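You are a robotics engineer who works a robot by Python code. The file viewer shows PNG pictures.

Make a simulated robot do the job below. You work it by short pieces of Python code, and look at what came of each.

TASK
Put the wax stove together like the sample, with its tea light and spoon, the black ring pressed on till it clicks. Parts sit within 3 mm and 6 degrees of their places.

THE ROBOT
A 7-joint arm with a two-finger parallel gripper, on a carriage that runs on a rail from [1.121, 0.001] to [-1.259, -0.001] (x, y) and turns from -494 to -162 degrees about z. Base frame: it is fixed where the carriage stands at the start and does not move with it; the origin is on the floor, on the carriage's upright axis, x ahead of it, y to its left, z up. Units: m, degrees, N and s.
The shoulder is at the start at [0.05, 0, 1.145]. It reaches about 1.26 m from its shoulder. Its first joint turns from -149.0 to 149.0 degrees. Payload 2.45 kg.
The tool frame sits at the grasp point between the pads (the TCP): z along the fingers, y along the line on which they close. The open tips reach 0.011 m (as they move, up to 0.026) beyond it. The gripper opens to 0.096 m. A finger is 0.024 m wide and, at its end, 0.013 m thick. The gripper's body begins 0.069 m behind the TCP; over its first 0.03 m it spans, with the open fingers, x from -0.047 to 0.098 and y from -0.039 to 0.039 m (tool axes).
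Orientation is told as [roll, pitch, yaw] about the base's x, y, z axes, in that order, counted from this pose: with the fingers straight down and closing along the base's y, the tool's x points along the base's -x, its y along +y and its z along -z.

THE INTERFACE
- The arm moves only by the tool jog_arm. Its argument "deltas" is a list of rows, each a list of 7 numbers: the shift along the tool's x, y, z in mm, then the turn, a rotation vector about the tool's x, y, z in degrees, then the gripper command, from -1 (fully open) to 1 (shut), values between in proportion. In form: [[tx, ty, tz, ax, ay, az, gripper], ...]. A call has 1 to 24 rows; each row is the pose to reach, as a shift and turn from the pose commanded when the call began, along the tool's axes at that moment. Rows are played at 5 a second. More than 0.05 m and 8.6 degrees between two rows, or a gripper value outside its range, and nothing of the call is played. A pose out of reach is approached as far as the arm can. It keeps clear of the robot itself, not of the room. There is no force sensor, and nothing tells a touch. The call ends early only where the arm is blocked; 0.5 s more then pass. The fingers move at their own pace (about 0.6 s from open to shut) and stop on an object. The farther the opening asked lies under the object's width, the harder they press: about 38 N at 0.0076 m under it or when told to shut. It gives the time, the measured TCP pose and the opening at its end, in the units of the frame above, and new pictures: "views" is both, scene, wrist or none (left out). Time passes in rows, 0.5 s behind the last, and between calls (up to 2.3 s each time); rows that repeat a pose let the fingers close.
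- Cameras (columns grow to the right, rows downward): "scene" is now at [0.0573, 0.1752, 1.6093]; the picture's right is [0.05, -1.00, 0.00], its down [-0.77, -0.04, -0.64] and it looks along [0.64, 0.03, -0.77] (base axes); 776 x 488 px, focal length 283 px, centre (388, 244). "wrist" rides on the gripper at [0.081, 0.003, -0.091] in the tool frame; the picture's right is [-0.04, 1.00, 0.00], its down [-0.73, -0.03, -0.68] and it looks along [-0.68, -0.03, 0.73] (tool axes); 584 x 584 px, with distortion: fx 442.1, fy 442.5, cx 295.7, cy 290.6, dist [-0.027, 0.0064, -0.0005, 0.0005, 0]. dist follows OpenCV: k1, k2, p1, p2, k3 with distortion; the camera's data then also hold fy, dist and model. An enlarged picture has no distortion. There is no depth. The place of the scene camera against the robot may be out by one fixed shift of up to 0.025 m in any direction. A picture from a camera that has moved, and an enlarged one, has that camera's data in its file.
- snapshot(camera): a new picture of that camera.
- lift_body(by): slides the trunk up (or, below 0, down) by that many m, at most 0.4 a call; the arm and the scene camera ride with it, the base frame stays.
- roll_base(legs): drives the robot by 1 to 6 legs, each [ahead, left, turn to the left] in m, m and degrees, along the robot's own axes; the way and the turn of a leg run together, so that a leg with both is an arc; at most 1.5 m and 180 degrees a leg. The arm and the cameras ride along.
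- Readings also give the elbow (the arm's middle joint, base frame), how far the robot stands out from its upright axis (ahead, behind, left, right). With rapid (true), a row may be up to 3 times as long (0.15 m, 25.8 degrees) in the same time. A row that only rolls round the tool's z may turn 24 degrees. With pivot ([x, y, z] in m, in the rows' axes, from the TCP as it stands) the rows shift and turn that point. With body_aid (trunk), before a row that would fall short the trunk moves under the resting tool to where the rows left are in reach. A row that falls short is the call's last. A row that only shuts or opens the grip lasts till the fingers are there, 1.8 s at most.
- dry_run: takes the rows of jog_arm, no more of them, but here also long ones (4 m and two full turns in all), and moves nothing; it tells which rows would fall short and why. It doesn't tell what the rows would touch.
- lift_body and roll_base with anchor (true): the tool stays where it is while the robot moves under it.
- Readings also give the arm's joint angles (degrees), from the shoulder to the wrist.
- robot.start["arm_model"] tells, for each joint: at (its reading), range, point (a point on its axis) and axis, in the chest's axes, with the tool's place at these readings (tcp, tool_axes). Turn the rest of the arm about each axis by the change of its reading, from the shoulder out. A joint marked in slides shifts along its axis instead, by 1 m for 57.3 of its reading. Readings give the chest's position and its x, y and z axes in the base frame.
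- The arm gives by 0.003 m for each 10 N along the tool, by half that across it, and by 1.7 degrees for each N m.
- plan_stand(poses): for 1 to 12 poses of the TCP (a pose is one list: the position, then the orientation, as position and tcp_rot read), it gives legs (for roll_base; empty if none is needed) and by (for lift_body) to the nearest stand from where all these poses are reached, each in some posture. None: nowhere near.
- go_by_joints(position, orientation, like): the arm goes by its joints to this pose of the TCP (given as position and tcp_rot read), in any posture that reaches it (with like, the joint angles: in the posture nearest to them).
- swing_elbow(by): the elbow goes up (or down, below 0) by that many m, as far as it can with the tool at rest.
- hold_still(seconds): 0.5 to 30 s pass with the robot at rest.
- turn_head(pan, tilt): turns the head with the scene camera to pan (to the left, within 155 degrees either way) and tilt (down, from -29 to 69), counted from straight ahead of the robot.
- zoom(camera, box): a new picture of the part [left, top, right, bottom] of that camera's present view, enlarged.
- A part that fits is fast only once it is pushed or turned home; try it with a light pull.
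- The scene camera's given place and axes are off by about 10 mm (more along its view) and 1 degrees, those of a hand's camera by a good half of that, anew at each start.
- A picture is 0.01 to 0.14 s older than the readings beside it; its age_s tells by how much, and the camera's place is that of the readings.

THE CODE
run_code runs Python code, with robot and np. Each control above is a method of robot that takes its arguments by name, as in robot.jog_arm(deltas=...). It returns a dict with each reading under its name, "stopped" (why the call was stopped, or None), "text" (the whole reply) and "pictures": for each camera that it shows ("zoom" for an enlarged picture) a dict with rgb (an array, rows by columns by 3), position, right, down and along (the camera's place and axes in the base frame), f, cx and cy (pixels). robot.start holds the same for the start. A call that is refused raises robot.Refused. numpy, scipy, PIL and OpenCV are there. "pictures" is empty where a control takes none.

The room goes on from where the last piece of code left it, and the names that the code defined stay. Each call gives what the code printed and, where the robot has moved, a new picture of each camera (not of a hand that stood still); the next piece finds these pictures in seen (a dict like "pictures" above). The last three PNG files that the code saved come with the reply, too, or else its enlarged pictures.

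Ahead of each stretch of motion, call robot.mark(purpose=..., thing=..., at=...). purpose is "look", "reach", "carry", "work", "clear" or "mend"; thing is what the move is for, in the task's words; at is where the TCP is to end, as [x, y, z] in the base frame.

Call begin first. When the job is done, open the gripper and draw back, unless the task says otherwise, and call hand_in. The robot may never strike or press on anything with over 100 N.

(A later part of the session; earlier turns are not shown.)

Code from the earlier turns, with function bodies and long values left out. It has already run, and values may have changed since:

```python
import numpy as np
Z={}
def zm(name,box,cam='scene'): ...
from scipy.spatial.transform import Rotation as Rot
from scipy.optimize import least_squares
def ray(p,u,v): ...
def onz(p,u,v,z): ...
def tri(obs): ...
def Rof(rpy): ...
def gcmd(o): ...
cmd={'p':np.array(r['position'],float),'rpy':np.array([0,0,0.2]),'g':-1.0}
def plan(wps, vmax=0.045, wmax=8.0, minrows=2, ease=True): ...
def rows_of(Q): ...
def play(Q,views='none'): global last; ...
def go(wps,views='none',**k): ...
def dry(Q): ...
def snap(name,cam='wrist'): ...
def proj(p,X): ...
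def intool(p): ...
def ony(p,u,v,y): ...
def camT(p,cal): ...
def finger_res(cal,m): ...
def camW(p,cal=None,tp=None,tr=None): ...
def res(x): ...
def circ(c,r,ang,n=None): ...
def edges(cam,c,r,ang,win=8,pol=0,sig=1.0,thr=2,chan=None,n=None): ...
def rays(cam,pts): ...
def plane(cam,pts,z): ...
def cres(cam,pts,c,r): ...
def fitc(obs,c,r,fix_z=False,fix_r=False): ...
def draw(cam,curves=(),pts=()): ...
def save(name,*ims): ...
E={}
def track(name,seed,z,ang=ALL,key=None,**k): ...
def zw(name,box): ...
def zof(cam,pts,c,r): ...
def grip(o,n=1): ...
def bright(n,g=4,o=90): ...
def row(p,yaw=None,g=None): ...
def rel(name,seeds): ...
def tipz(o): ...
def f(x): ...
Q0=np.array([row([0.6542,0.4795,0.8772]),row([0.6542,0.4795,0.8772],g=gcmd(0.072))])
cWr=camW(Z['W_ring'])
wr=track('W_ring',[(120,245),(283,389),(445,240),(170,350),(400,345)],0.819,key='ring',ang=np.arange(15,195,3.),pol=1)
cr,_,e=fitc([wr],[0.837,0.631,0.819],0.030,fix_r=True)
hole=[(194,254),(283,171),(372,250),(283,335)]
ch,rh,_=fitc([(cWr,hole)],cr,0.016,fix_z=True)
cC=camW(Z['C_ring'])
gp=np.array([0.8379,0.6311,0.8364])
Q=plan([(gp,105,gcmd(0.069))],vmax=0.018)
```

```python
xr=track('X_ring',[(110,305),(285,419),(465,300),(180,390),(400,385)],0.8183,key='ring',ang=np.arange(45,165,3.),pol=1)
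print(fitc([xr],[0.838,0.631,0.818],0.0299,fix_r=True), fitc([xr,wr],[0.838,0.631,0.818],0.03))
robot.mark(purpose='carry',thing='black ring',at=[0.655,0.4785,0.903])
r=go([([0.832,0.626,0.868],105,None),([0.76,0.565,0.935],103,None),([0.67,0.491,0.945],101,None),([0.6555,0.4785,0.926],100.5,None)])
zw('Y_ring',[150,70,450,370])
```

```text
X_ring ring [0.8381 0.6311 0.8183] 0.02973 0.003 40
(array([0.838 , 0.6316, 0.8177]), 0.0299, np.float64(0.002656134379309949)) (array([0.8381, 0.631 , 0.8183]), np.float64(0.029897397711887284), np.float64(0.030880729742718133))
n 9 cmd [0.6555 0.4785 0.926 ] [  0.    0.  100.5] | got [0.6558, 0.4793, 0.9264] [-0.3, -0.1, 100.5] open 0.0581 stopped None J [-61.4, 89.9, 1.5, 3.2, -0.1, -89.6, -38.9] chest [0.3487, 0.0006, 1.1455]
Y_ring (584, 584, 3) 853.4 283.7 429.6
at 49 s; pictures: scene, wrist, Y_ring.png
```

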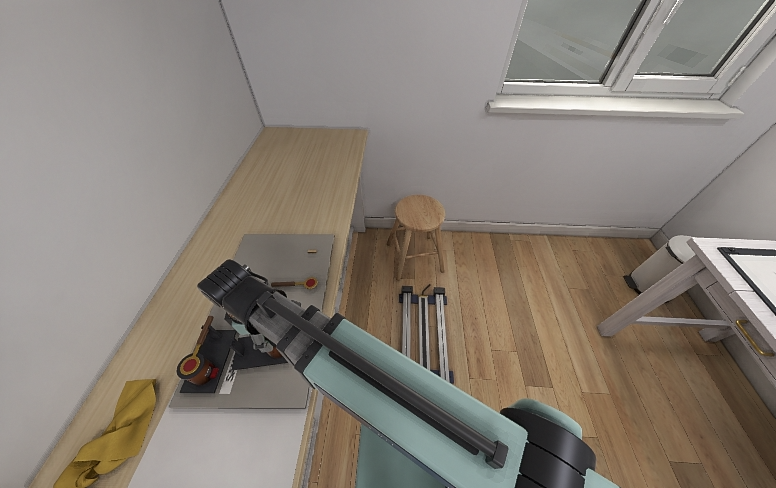

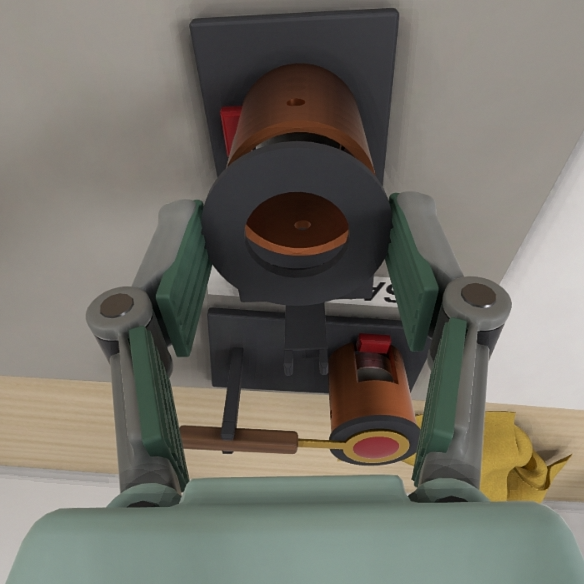

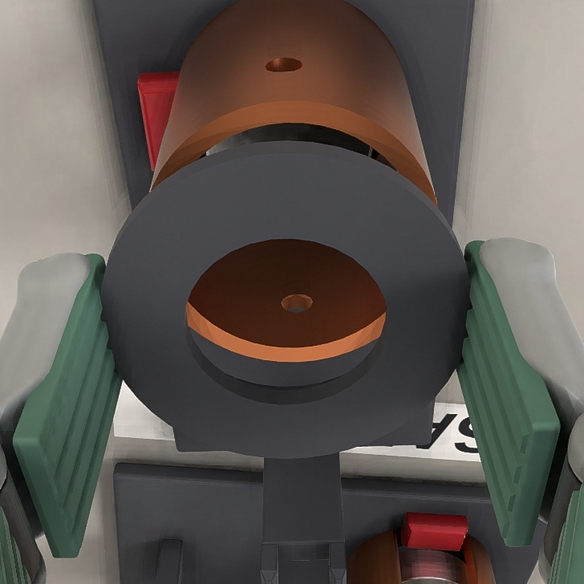

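```python
zw('Y_tube',[215,105,385,275]);zw('Y_fork',[265,310,345,390]);zw('Y_samp',[170,300,430,480]);zw('Y_samp2',[315,325,445,475])
cY=camW(Z['Y_ring'])
seeds_in=[(206,154),(250,131),(290,123),(335,131),(380,153),(195,308),(240,340),(290,348),(340,339),(383,313)]
c0,_,e=fitc([(cY,seeds_in)],[0.655,0.479,0.88],0.024,fix_r=True);print(c0,e)
cYt=camW(Z['Y_tube'])
ein=np.vstack([edges(cYt,c0,0.024,np.arange(245,317,2.),win=5,pol=1,thr=1),edges(cYt,c0,0.024,np.arange(55,148,2.),win=5,pol=1,thr=1)])
ctube,_,e=fitc([(cYt,ein)],c0,0.024,fix_r=True);print('tube',ctube,e)
eo=edges(cYt,ctube,0.0278,np.arange(60,142,2.),win=5,pol=-1,thr=1);print(fitc([(cYt,eo)],ctube,0.0278,fix_z=True))
eh=edges(cY,[*cmd['p'][:2],cmd['p'][2]-0.018],0.0165,np.arange(225,340,3.),win=6,pol=0,thr=1,chan=[1,0,-1])
print(fitc([(cY,eh)],[*cmd['p'][:2],cmd['p'][2]-0.018],0.0165,fix_z=True))
eb=edges(cY,[*cmd['p'][:2],cmd['p'][2]-0.018],0.0299,np.r_[np.arange(48,62,1.),np.arange(138,160,1.)],win=6,pol=1,thr=1)
print(fitc([(cY,eb)],[*cmd['p'][:2],cmd['p'][2]-0.018],0.0299,fix_z=True,fix_r=True))
cX=camW(Z['X_ring'],tp=cmd['p'],tr=cmd['rpy'])
print('ring as gripped',fitc([(cX,xr[1])],[*cmd['p'][:2],cmd['p'][2]-0.018],0.0299,fix_r=True))
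save('chk',draw(cYt,pts=[ein,eo]),draw(cY,pts=[eh,eb]))
save('chk2',bright('Y_fork',3,60),Z['Y_samp2']['rgb']);save('chk3',Z['Y_samp']['rgb'])
```

```text
Y_tube (584, 584, 3) 1510.9 277.3 636.9
Y_fork (584, 584, 3) 3220.3 224.0 -141.0
Y_samp (584, 584, 3) 985.7 282.5 68.9
Y_samp2 (584, 584, 3) 1706.3 -35.4 -132.7
[0.6539 0.4815 0.8779] 0.10905451715867605
tube [0.6541 0.4811 0.8784] 0.021351885306788998
(array([0.654 , 0.481 , 0.8784]), np.float64(0.027863831882696772), np.float64(0.017210738859550073))
(array([0.6556, 0.4785, 0.908 ]), np.float64(0.016402007724127463), np.float64(0.01983716527733173))
(array([0.6555, 0.4783, 0.908 ]), 0.0299, np.float64(0.11428141845530593))
ring as gripped (array([0.6556, 0.479 , 0.9073]), 0.0299, np.float64(0.00265610367476167))
at 49 s; pictures: chk.png, chk2.png, chk3.png
```

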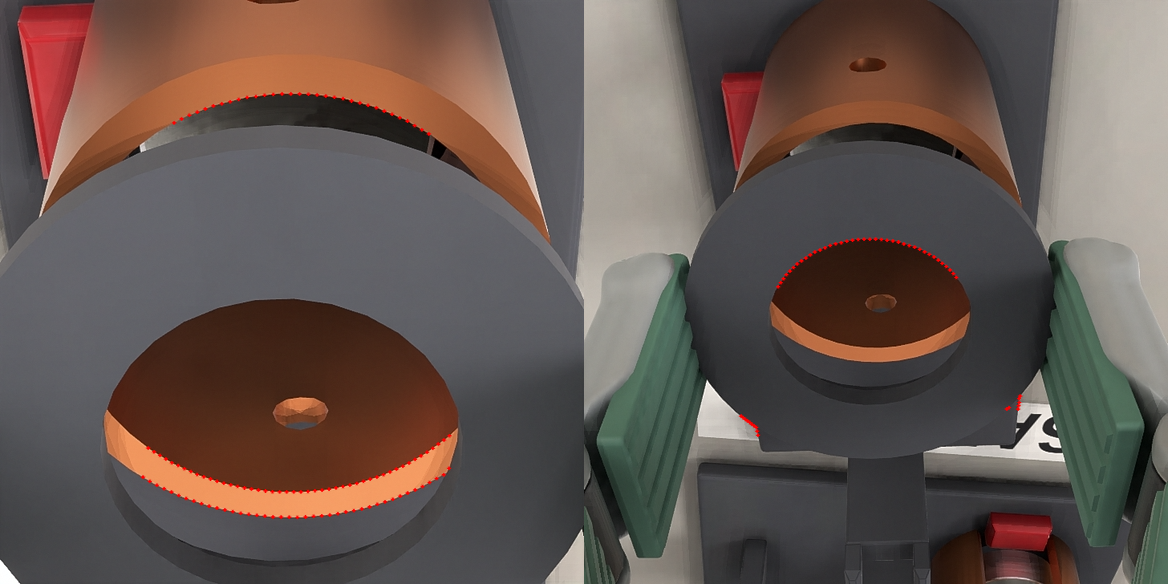

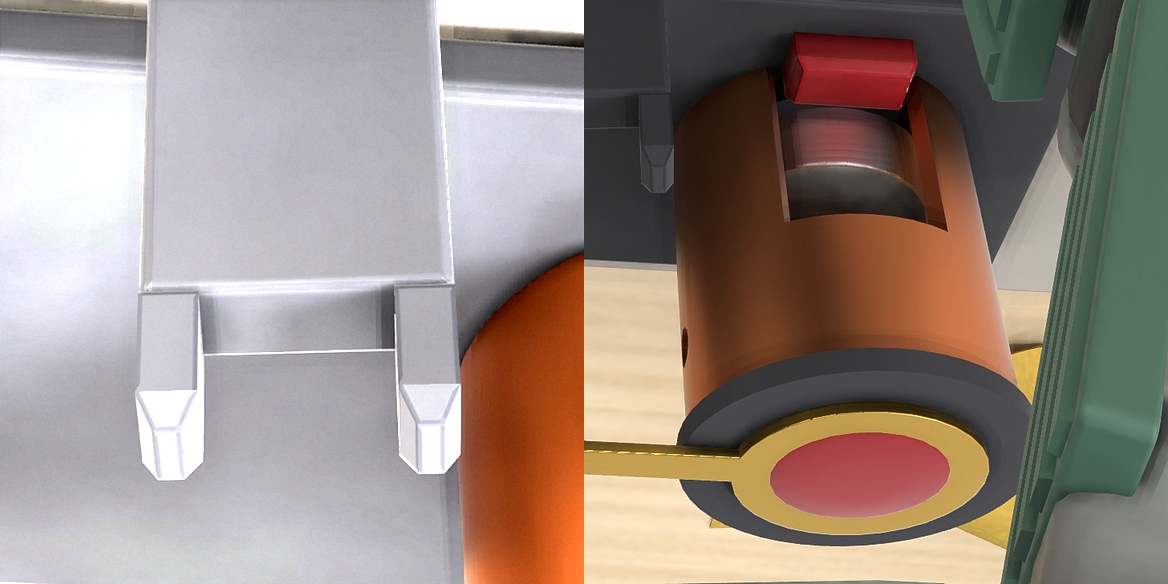

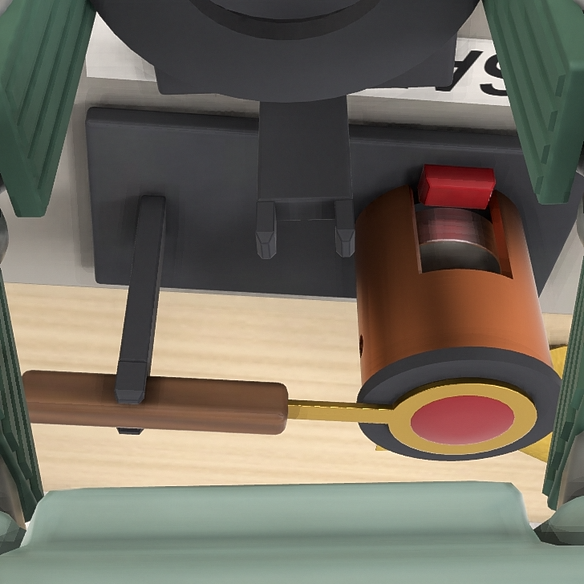

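```python
zw('Y_near',[220,50,380,210])
r=go([([0.6542,0.4805,0.919],100.5,None),([0.6540,0.4808,0.9105],100.5,None)],vmax=0.010)
zw('Z_tube',[215,105,385,275]);zw('Z_near',[220,50,380,210]);zw('Z_ring',[150,70,450,370])
save('chk',Z['Y_near']['rgb'],Z['Z_near']['rgb'],Z['Z_tube']['rgb'])
```

```text
Y_near (584, 584, 3) 1597.7 276.5 875.2
n 4 cmd [0.654  0.4808 0.9105] [  0.    0.  100.5] | got [0.655, 0.4803, 0.9107] [-0.3, -0.1, 100.5] open 0.0581 stopped None J [-61.7, 88.2, 1.5, 3.3, -0.1, -88.0, -38.6] chest [0.3487, 0.0006, 1.1455]
Z_tube (584, 584, 3) 1510.9 277.3 636.9
Z_near (584, 584, 3) 1597.7 276.5 875.2
Z_ring (584, 584, 3) 853.4 283.7 429.6
at 50 s; pictures: scene, wrist, Z_near.png, Z_ring.png, chk.png
```

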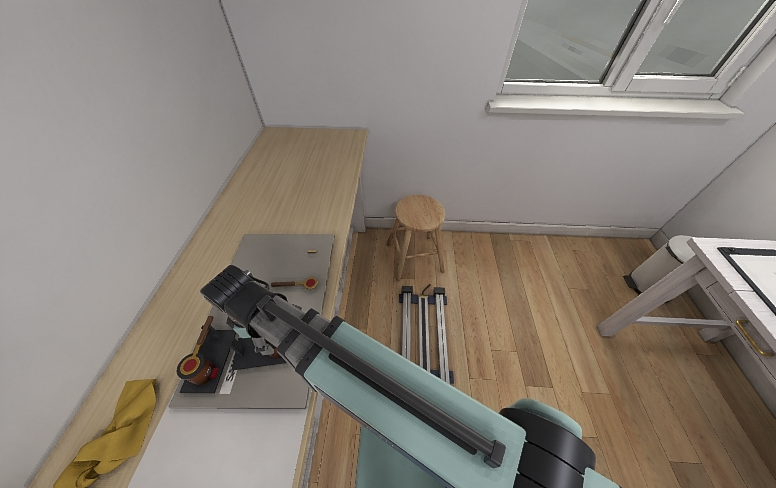

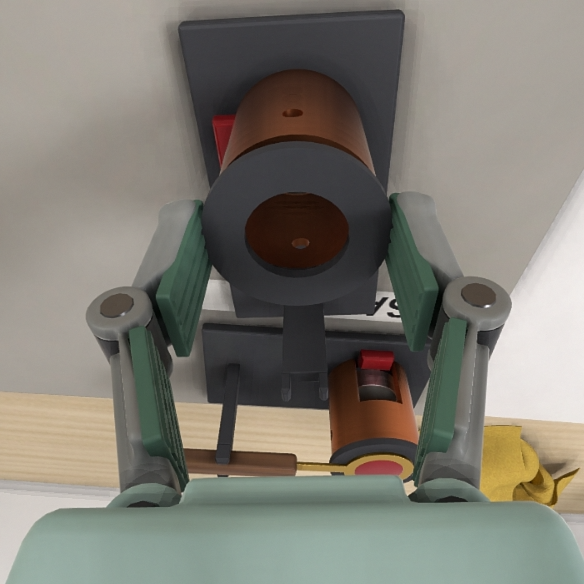

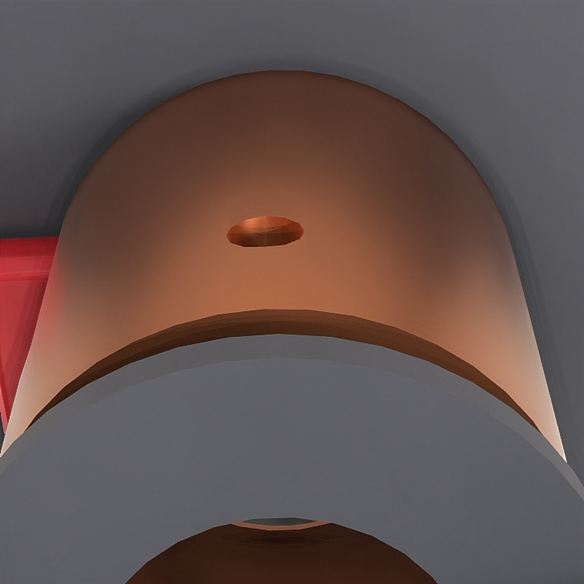

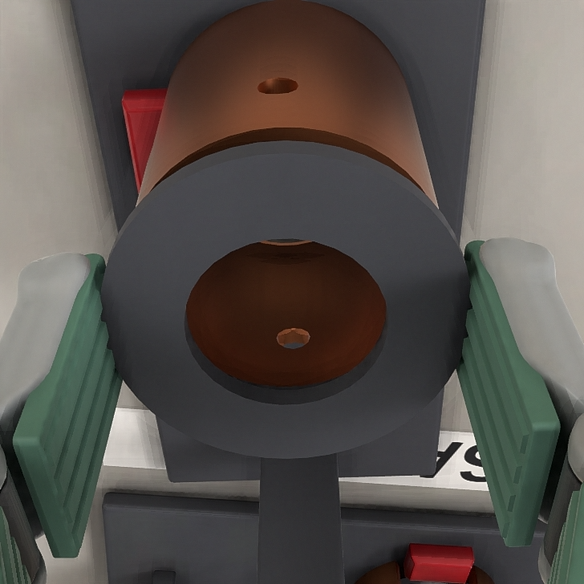

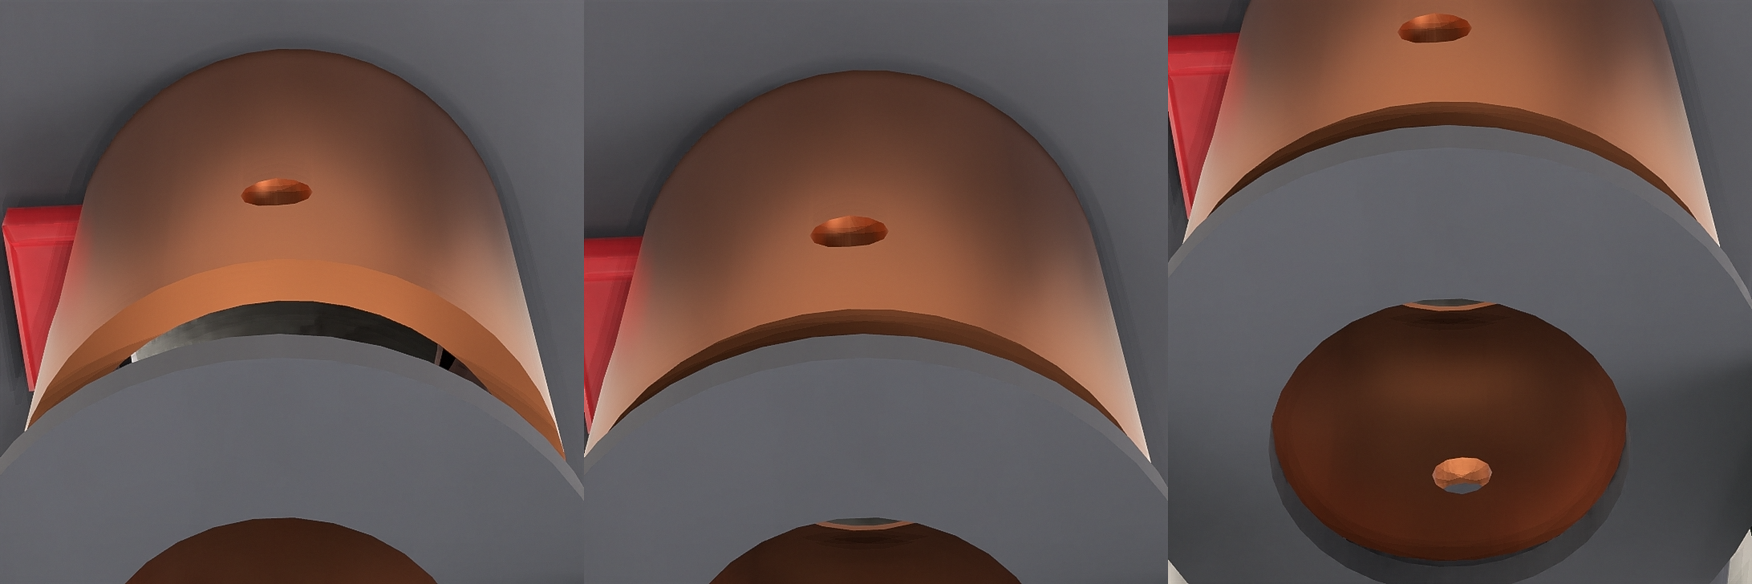

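```python
cZ=camW(Z['Z_near']);cYn=camW(Z['Y_near'])
eoY=edges(cYn,ctube,0.02786,np.arange(262,300,2.),win=4,pol=0,thr=0.5);print('Y outer near',fitc([(cYn,eoY)],ctube,0.02786,fix_z=True,fix_r=True))
eoZ=edges(cZ,ctube,0.02786,np.arange(232,330,2.),win=8,pol=1,thr=1);print('Z tube',fitc([(cZ,eoZ)],ctube,0.02786,fix_z=True,fix_r=True))
zr=cmd['p'][2]-0.0183
ehZ=edges(camW(Z['Z_ring']),[*cmd['p'][:2],zr],0.0165,np.r_[np.arange(215,262,3.),np.arange(300,345,3.)],win=6,pol=0,thr=1,chan=[1,0,-1])
print('ring hole',fitc([(camW(Z['Z_ring']),ehZ)],[*cmd['p'][:2],zr],0.0164,fix_z=True))
ebZ=edges(cZ,[*cmd['p'][:2],zr-0.004],0.0299,np.arange(245,320,2.),win=8,pol=-1,thr=1)
print('ring plate bottom edge',fitc([(cZ,ebZ)],[*cmd['p'][:2],zr-0.004],0.0299,fix_z=True,fix_r=True))
for nm,c_,pts in[('Y',cYn,[(290,49),(200,73),(130,128),(380,68),(450,122)]),('Z',cZ,[(280,70),(190,93),(110,150),(380,90),(460,150)])]:
    print(nm,'tube foot z',zof(c_,pts,ctube,0.02786))
save('chk',draw(cZ,pts=[eoZ,ebZ]))
```

```text
Y outer near (array([0.6542, 0.4812, 0.8784]), 0.02786, np.float64(0.010402487766490026))
Z tube (array([0.6539, 0.4814, 0.8784]), 0.02786, np.float64(0.022349565276771205))
ring hole (array([0.6541, 0.4811, 0.8922]), np.float64(0.016485178459090602), np.float64(0.02205205795193302))
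ring plate bottom edge (array([0.654 , 0.4811, 0.8882]), 0.0299, np.float64(0.01333633201293545))
Y tube foot z 0.8188477421972096
Z tube foot z 0.8190538536131179
at 50 s; pictures: chk.png
```

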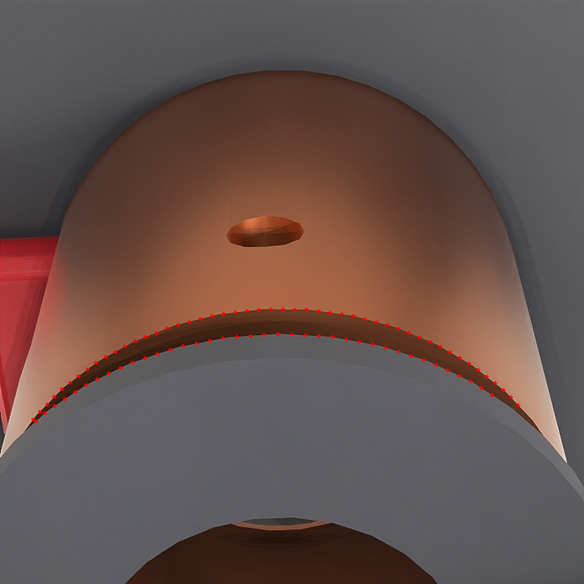

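```python
robot.mark(purpose='work',thing='black ring',at=[0.6539,0.4810,0.901])
r=play([row([0.6539,0.4810,z_]) for z_ in(0.908,0.9055,0.903,0.901,0.8995)])
def ringshot(tag):
    zw(tag+'_near',[220,50,380,210]);zw(tag+'_ring',[150,70,450,370]);snap(tag)
ringshot('a')
zm('a_scene',[250,320,300,365])
```

```text
n 5 cmd [0.6539 0.481  0.8995] [  0.    0.  100.5] | got [0.6533, 0.4809, 0.9043] [-0.4, -0.1, 100.4] open 0.0579 stopped None J [-61.8, 87.4, 1.5, 3.3, -0.2, -87.1, -38.4] chest [0.3484, 0.0002, 1.1457]
a_near (584, 584, 3) 1597.7 276.5 875.2
a_ring (584, 584, 3) 853.4 283.7 429.6
a_scene (488, 776, 3) 3070.2 1613.4 -824.2
at 52 s; pictures: scene, wrist, a_near.png, a_ring.png, a_scene.png
```

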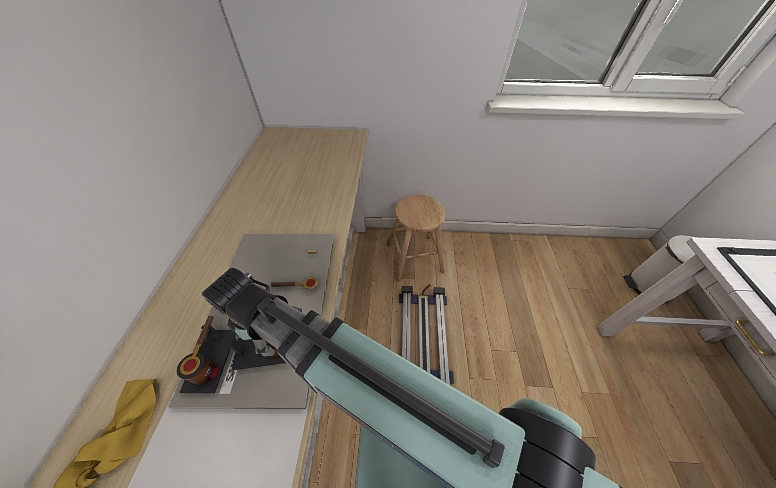

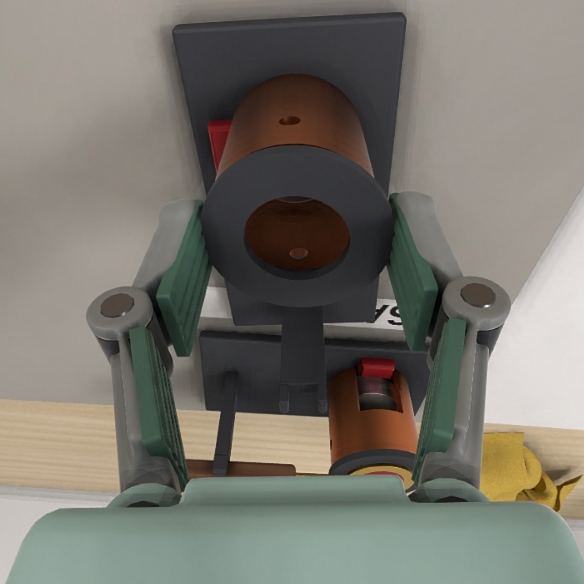

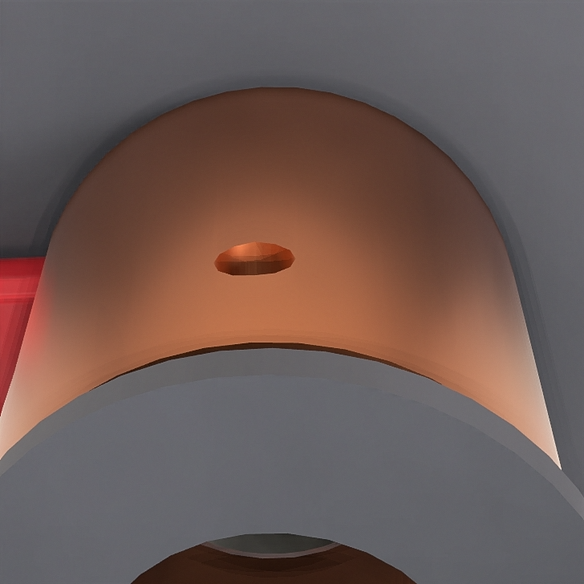

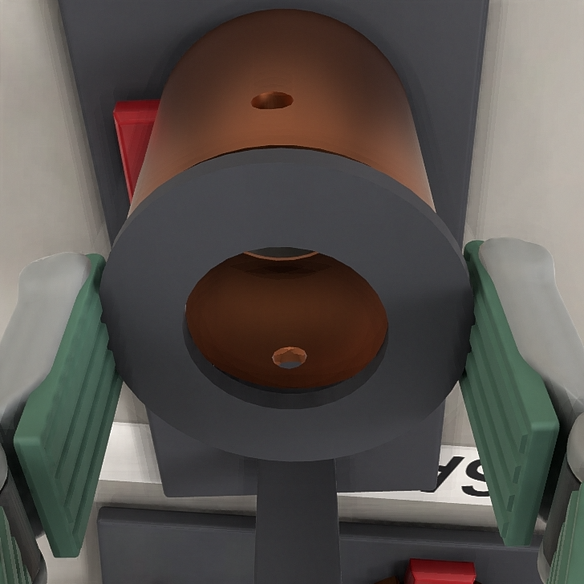

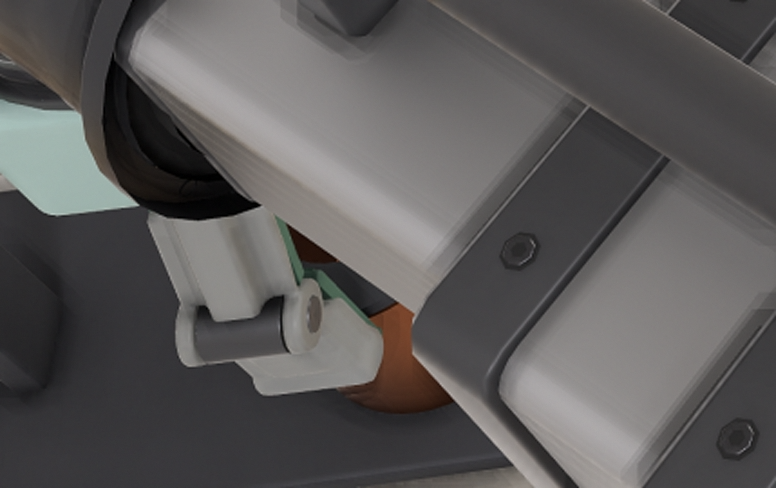

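```python
def cres3(cam,pts,c,r,n,dz=0):
    Rr=Rot.from_rotvec([n[0],n[1],0]).as_matrix();nz=Rr[:,2];c=np.array(c)+dz*nz
    d=rays(cam,pts);P=cam['position']+d*(((c-cam['position'])@nz)/(d@nz))[:,None]
    return np.linalg.norm(P-c,axis=1)-r
def ringfit(tag,tp,x0,show=True):
    cr_=camW(Z[tag+'_ring'],tp=tp);cn=camW(Z[tag+'_near'],tp=tp);x=np.array(x0,float)
    for win in(8,3):
        nz=Rot.from_rotvec([x[3],x[4],0]).as_matrix()[:,2]
        a=edges(cr_,x[:3],0.01645,np.r_[np.arange(205,258,3.),np.arange(305,355,3.)],win=win,pol=-1,thr=1,chan=[1,0,-1],n=x[3:])
        b=edges(cr_,x[:3],0.01645,np.arange(50,150,3.),win=win,pol=1,thr=0.5,n=x[3:])
        c_=edges(cn,x[:3]-0.004*nz,0.0299,np.arange(240,325,2.),win=win*2,pol=1,thr=1,chan=[1,0,-1],n=x[3:])
        d_=edges(cr_,x[:3],0.0299,np.r_[np.arange(42,60,2.),np.arange(142,160,2.)],win=win,pol=1,thr=3,n=x[3:])
        def f(x): return np.r_[cres3(cr_,a,x[:3],0.01645,x[3:]),cres3(cr_,b,x[:3],0.01645,x[3:]),cres3(cn,c_,x[:3],0.0299,x[3:],-0.004),cres3(cr_,d_,x[:3],0.0299,x[3:]) if len(d_) else []]*1000
        x=least_squares(f,x,loss='soft_l1',f_scale=0.08,x_scale=[.001]*3+[.02]*2).x
    print(tag,'ring',x[:3],'tilt',np.degrees(x[3:]).round(2),'res',np.median(np.abs(f(x))).round(3))
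    return x,draw(cr_,pts=[a,b,d_]),draw(cn,pts=[c_])
def tubefit(tag,tp,zf=0.819):
    cn=camW(Z[tag+'_near'],tp=tp);c_=np.array([0.654,0.4812,zf])
    for win in(14,4):
        p=edges(cn,c_,0.02786,np.arange(215,347,2.),win=win,pol=-1,thr=0.5,chan=[1,0,-1]);c_,_,e=fitc([(cn,p)],c_,0.02786,fix_z=True,fix_r=True)
    print(tag,'foot',c_,round(e,3),'free z',fitc([(cn,p)],c_,0.02786,fix_r=True)[0]);return c_
xZ,i1,i2=ringfit('Z',Z['Z_ring']['tp'],[0.654,0.4811,0.8922,0,0]);tubefit('Z',Z['Z_ring']['tp'])
tpa=np.array([0.6539,0.4810,0.9043])
xa,i3,i4=ringfit('a',tpa,[0.654,0.4811,0.887,-0.03,0]);tubefit('a',tpa)
print(fitc([(camW(Z['a_near'],tp=tpa),[(100,386),(170,357),(262,342),(350,351),(430,378)])],ctube,0.02786,fix_z=True,fix_r=True))
save('chk',i1,i3,i4)
```

```text
Z ring [0.6541 0.4812 0.8919] tilt [-0.01 -0.06] res 0.02
Z foot [0.6537 0.4808 0.819 ] 0.023 free z [0.6537 0.4806 0.8196]
a ring [0.6542 0.4813 0.8876] tilt [-2.29  3.32] res 0.043
a foot [0.6544 0.4809 0.819 ] 0.028 free z [0.6544 0.4806 0.8202]
(array([0.6546, 0.4817, 0.8784]), 0.02786, np.float64(0.01124574859207722))
at 52 s; pictures: chk.png
```

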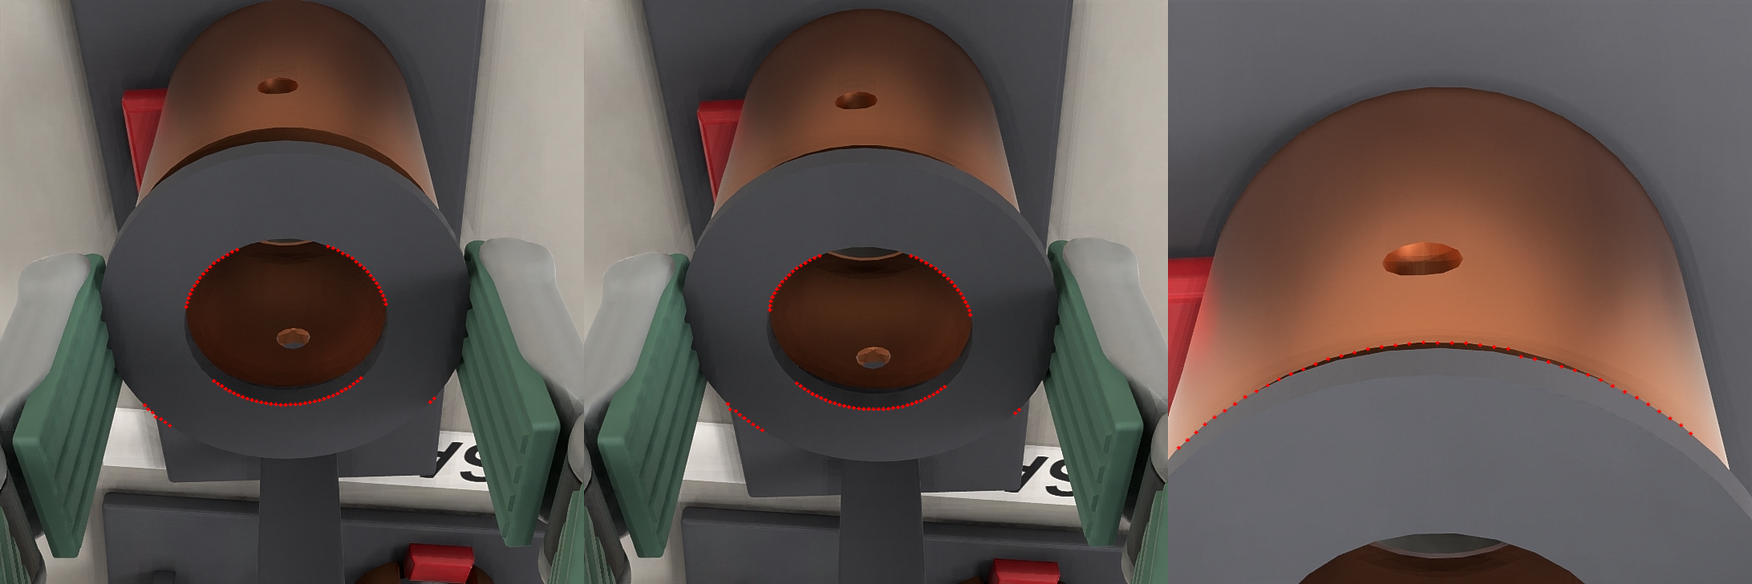

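```python
zw('a_hole',[235,180,360,305]);zw('a_l',[185,150,285,250]);zw('a_r',[310,145,410,245])
save('chk',bright('a_hole',3,50),bright('a_l',2.5,40),bright('a_r',2.5,40));save('chk2',bright('a_ring',3,70),bright('Z_ring',3,70))
```

```text
a_hole (584, 584, 3) 2061.6 283.7 516.4
a_l (584, 584, 3) 2569.3 646.1 819.5
a_r (584, 584, 3) 2571.4 -83.3 848.9
at 52 s; pictures: a_r.png, chk.png, chk2.png
```

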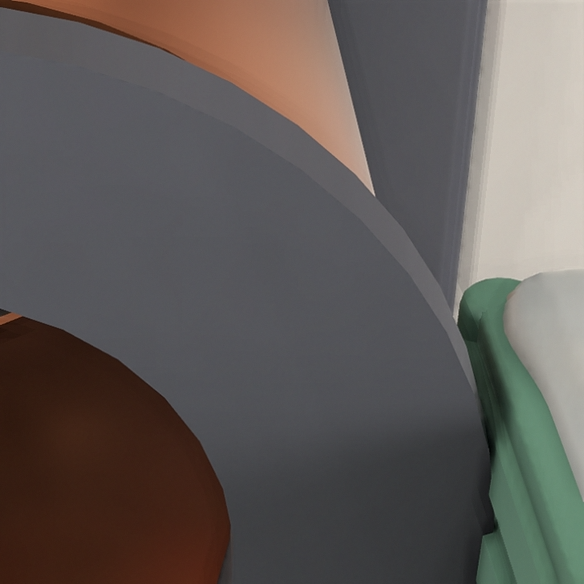

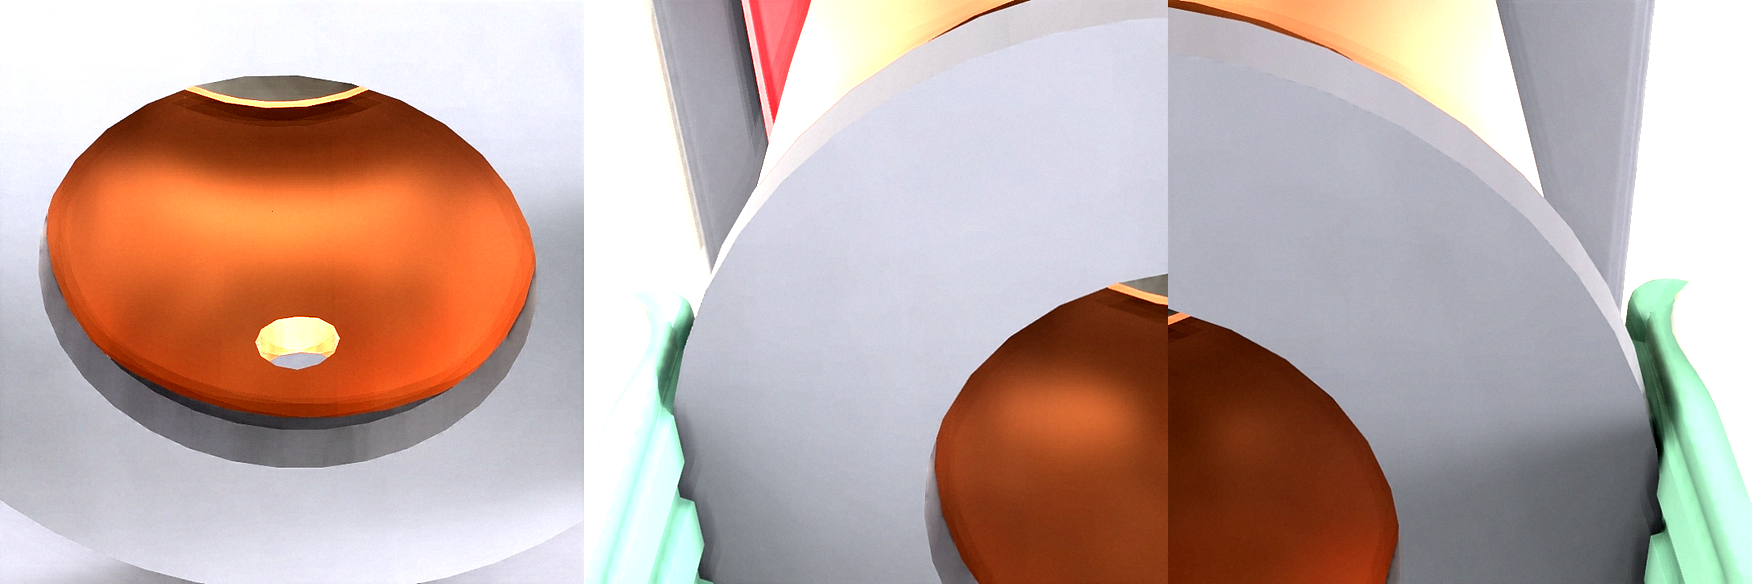

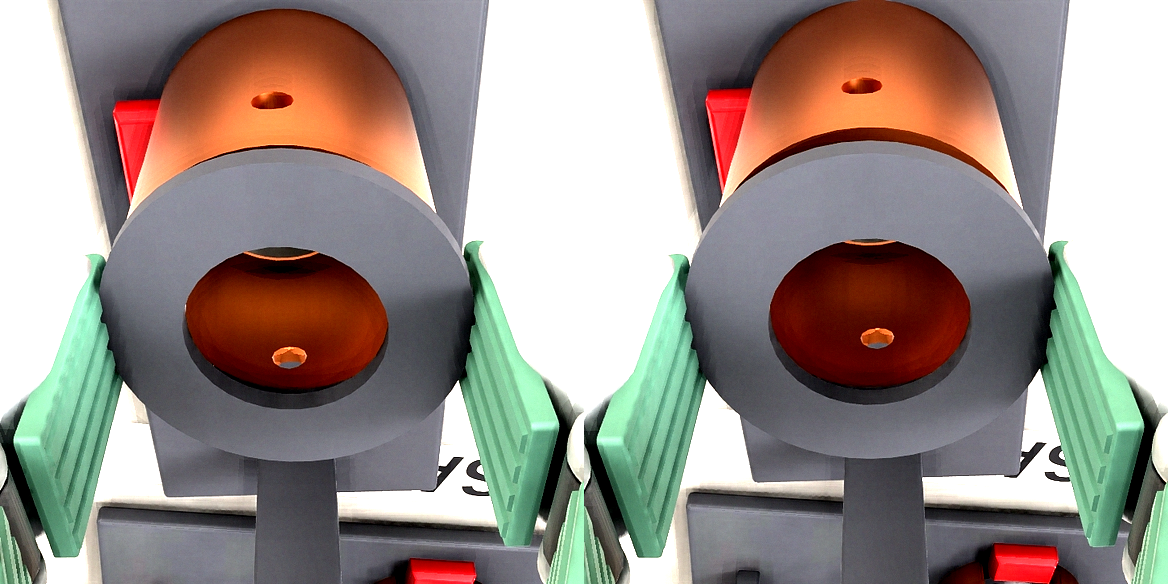

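```python
r=play([row([0.6542,0.4812,0.9030]),row([0.6549,0.4818,0.9042]),row([0.6550,0.4819,0.9040]),row([0.6549,0.4818,0.9015]),row([0.6547,0.4816,0.8990])])
ringshot('b')
```

```text
n 5 cmd [0.6547 0.4816 0.899 ] [  0.    0.  100.5] | got [0.6548, 0.4808, 0.8996] [-0.3, -0.1, 100.4] open 0.0572 stopped None J [-61.7, 87.0, 1.6, 3.3, -0.1, -86.7, -38.6] chest [0.3486, 0.0005, 1.1455]
b_near (584, 584, 3) 1597.7 276.5 875.2
b_ring (584, 584, 3) 853.4 283.7 429.6
at 53 s; pictures: scene, wrist, b_near.png, b_ring.png
```

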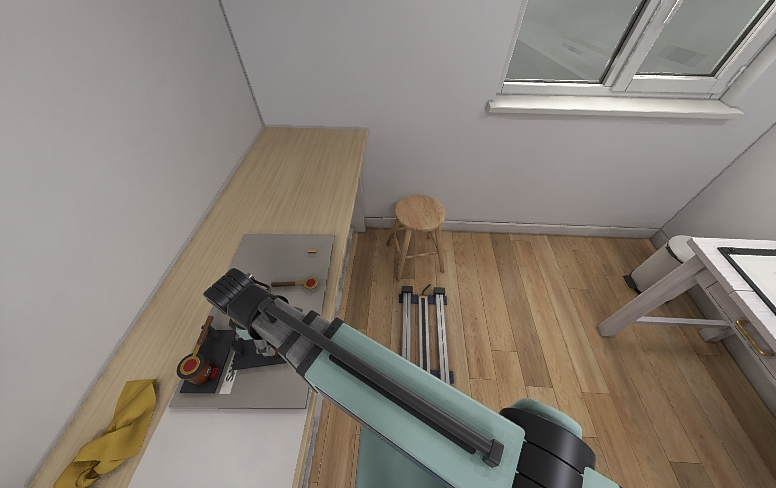

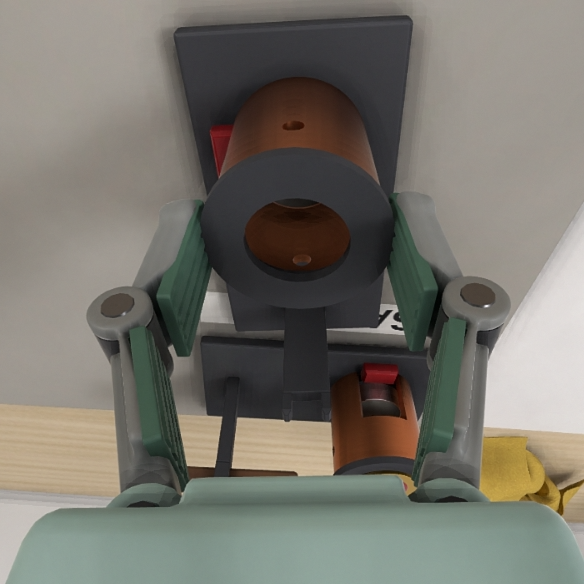

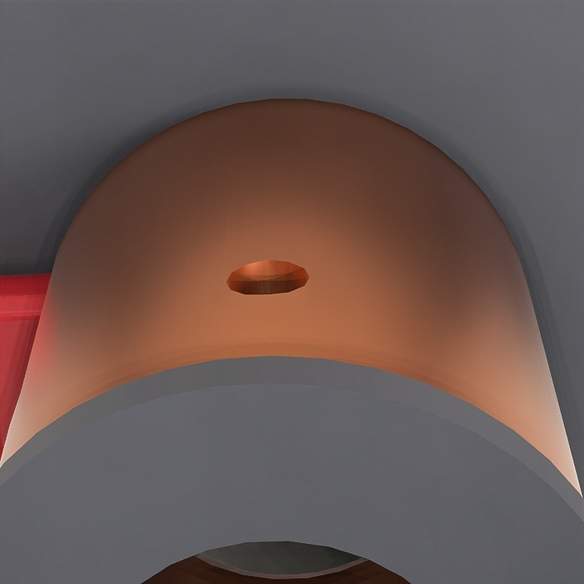

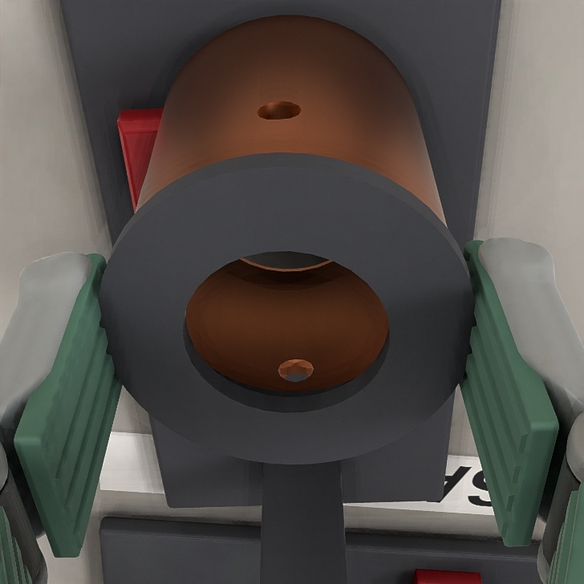

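```python
tpb=np.array([0.6547,0.4816,0.8996])
xb,i3,i4=ringfit('b',tpb,[0.6547,0.4818,0.8845,-0.04,0.05]);tubefit('b',tpb)
save('chk',i3,i4)
```

```text
b ring [0.6548 0.482  0.8838] tilt [-2.83  2.2 ] res 0.022
b foot [0.6541 0.481  0.819 ] 0.025 free z [0.6541 0.4808 0.8197]
at 53 s; pictures: chk.png
```

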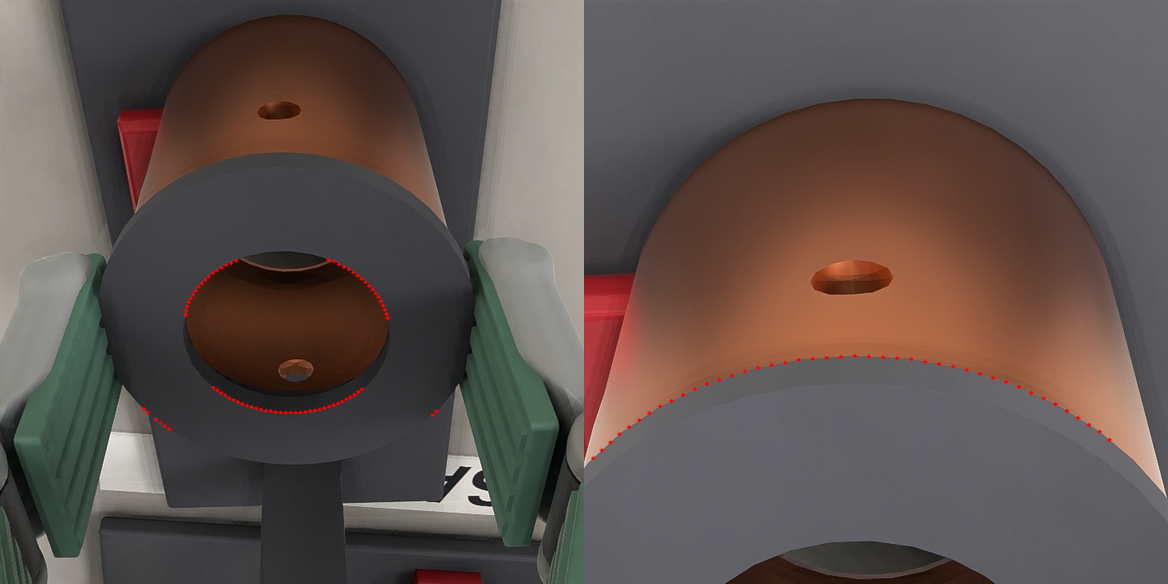

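```python
g=gcmd(0.051)
r=play([row([0.6545,0.4814,0.8990],g=g)]+[row([0.6544,0.4813,z_],g=g) for z_ in(0.8970,0.8950,0.8930,0.8910)])
ringshot('c')
tpc=np.array([0.6544,0.4813,last['position'][2]])
xc,i3,i4=ringfit('c',tpc,[0.6544,0.4815,0.8826,-0.01,0.01]);tubefit('c',tpc)
save('chk',i3,i4)
```

```text
n 5 cmd [0.6544 0.4813 0.891 ] [  0.    0.  100.5] | got [0.6544, 0.4808, 0.8975] [-0.6, -0.2, 100.4] open 0.0572 stopped None J [-61.8, 86.7, 1.6, 3.3, -0.3, -86.2, -38.4] chest [0.3492, 0.0004, 1.1449]
c_near (584, 584, 3) 1597.7 276.5 875.2
c_ring (584, 584, 3) 853.4 283.7 429.6
c ring [0.6544 0.4817 0.8827] tilt [-0.55  0.84] res 0.033
c foot [0.6538 0.4806 0.819 ] 0.026 free z [0.6538 0.4803 0.8201]
at 55 s; pictures: scene, wrist, c_near.png, c_ring.png, chk.png
```

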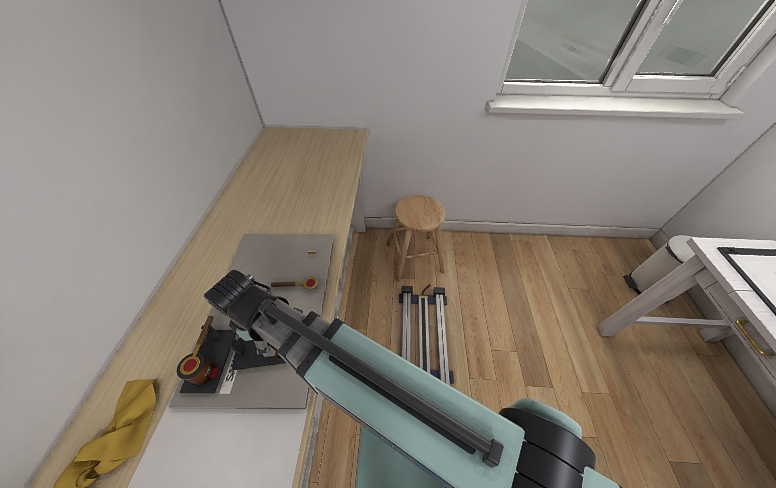

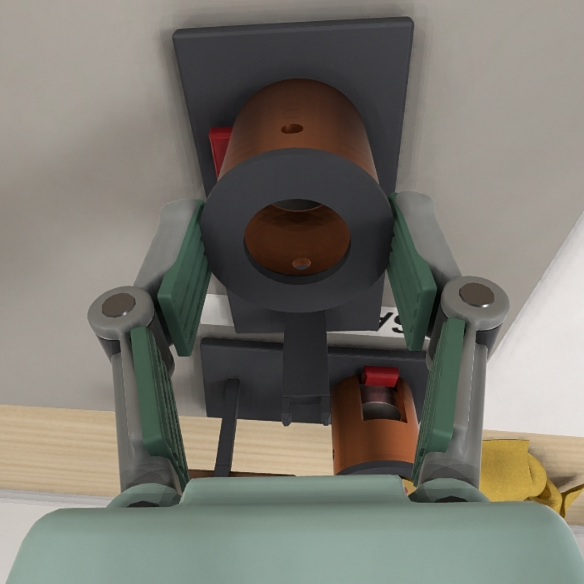

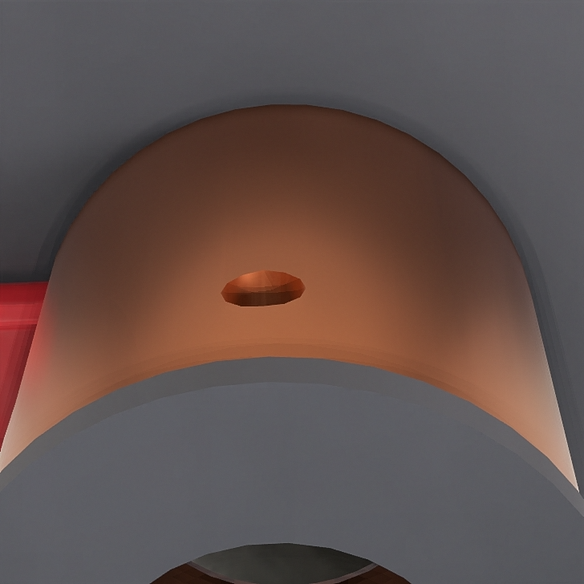

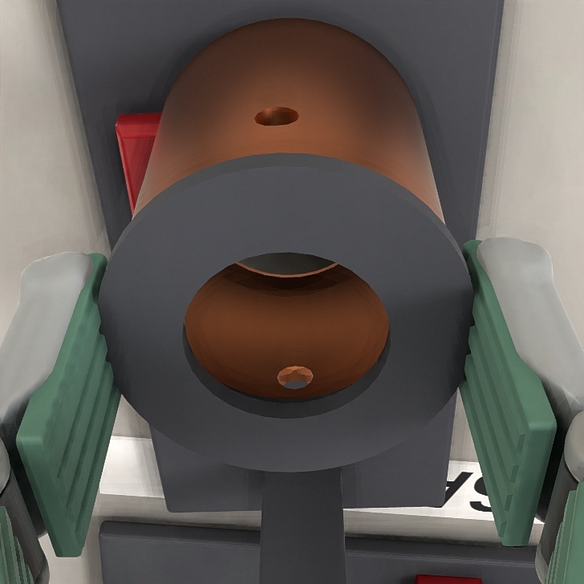

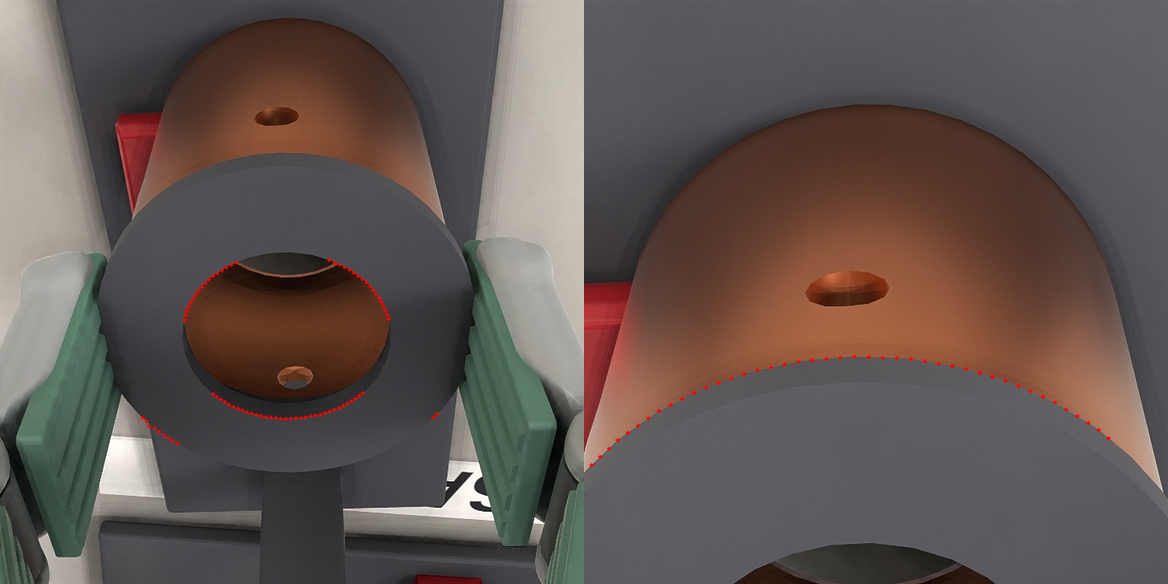

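```python
r=play([row([0.6544,0.4813,z_],g=gcmd(0.048)) for z_ in(0.8890,0.8875,0.8860)])
ringshot('d')
tpd=np.array([0.6544,0.4813,last['position'][2]])
xd,i3,i4=ringfit('d',tpd,[0.6544,0.4815,0.8826,-0.005,0.005]);tubefit('d',tpd)
```

```text
n 3 cmd [0.6544 0.4813 0.886 ] [  0.    0.  100.5] | got [0.6549, 0.4813, 0.8944] [-0.1, -0.2, 100.4] open 0.0572 stopped None J [-61.6, 86.3, 1.6, 3.3, 0.1, -86.1, -38.5] chest [0.3489, 0.0002, 1.1448]
d_near (584, 584, 3) 1597.7 276.5 875.2
d_ring (584, 584, 3) 853.4 283.7 429.6
d ring [0.6545 0.4818 0.8828] tilt [-0.32  0.12] res 0.031
d foot [0.6544 0.4809 0.819 ] 0.046 free z [0.6544 0.4806 0.8203]
at 56 s; pictures: scene, wrist, d_near.png, d_ring.png
```

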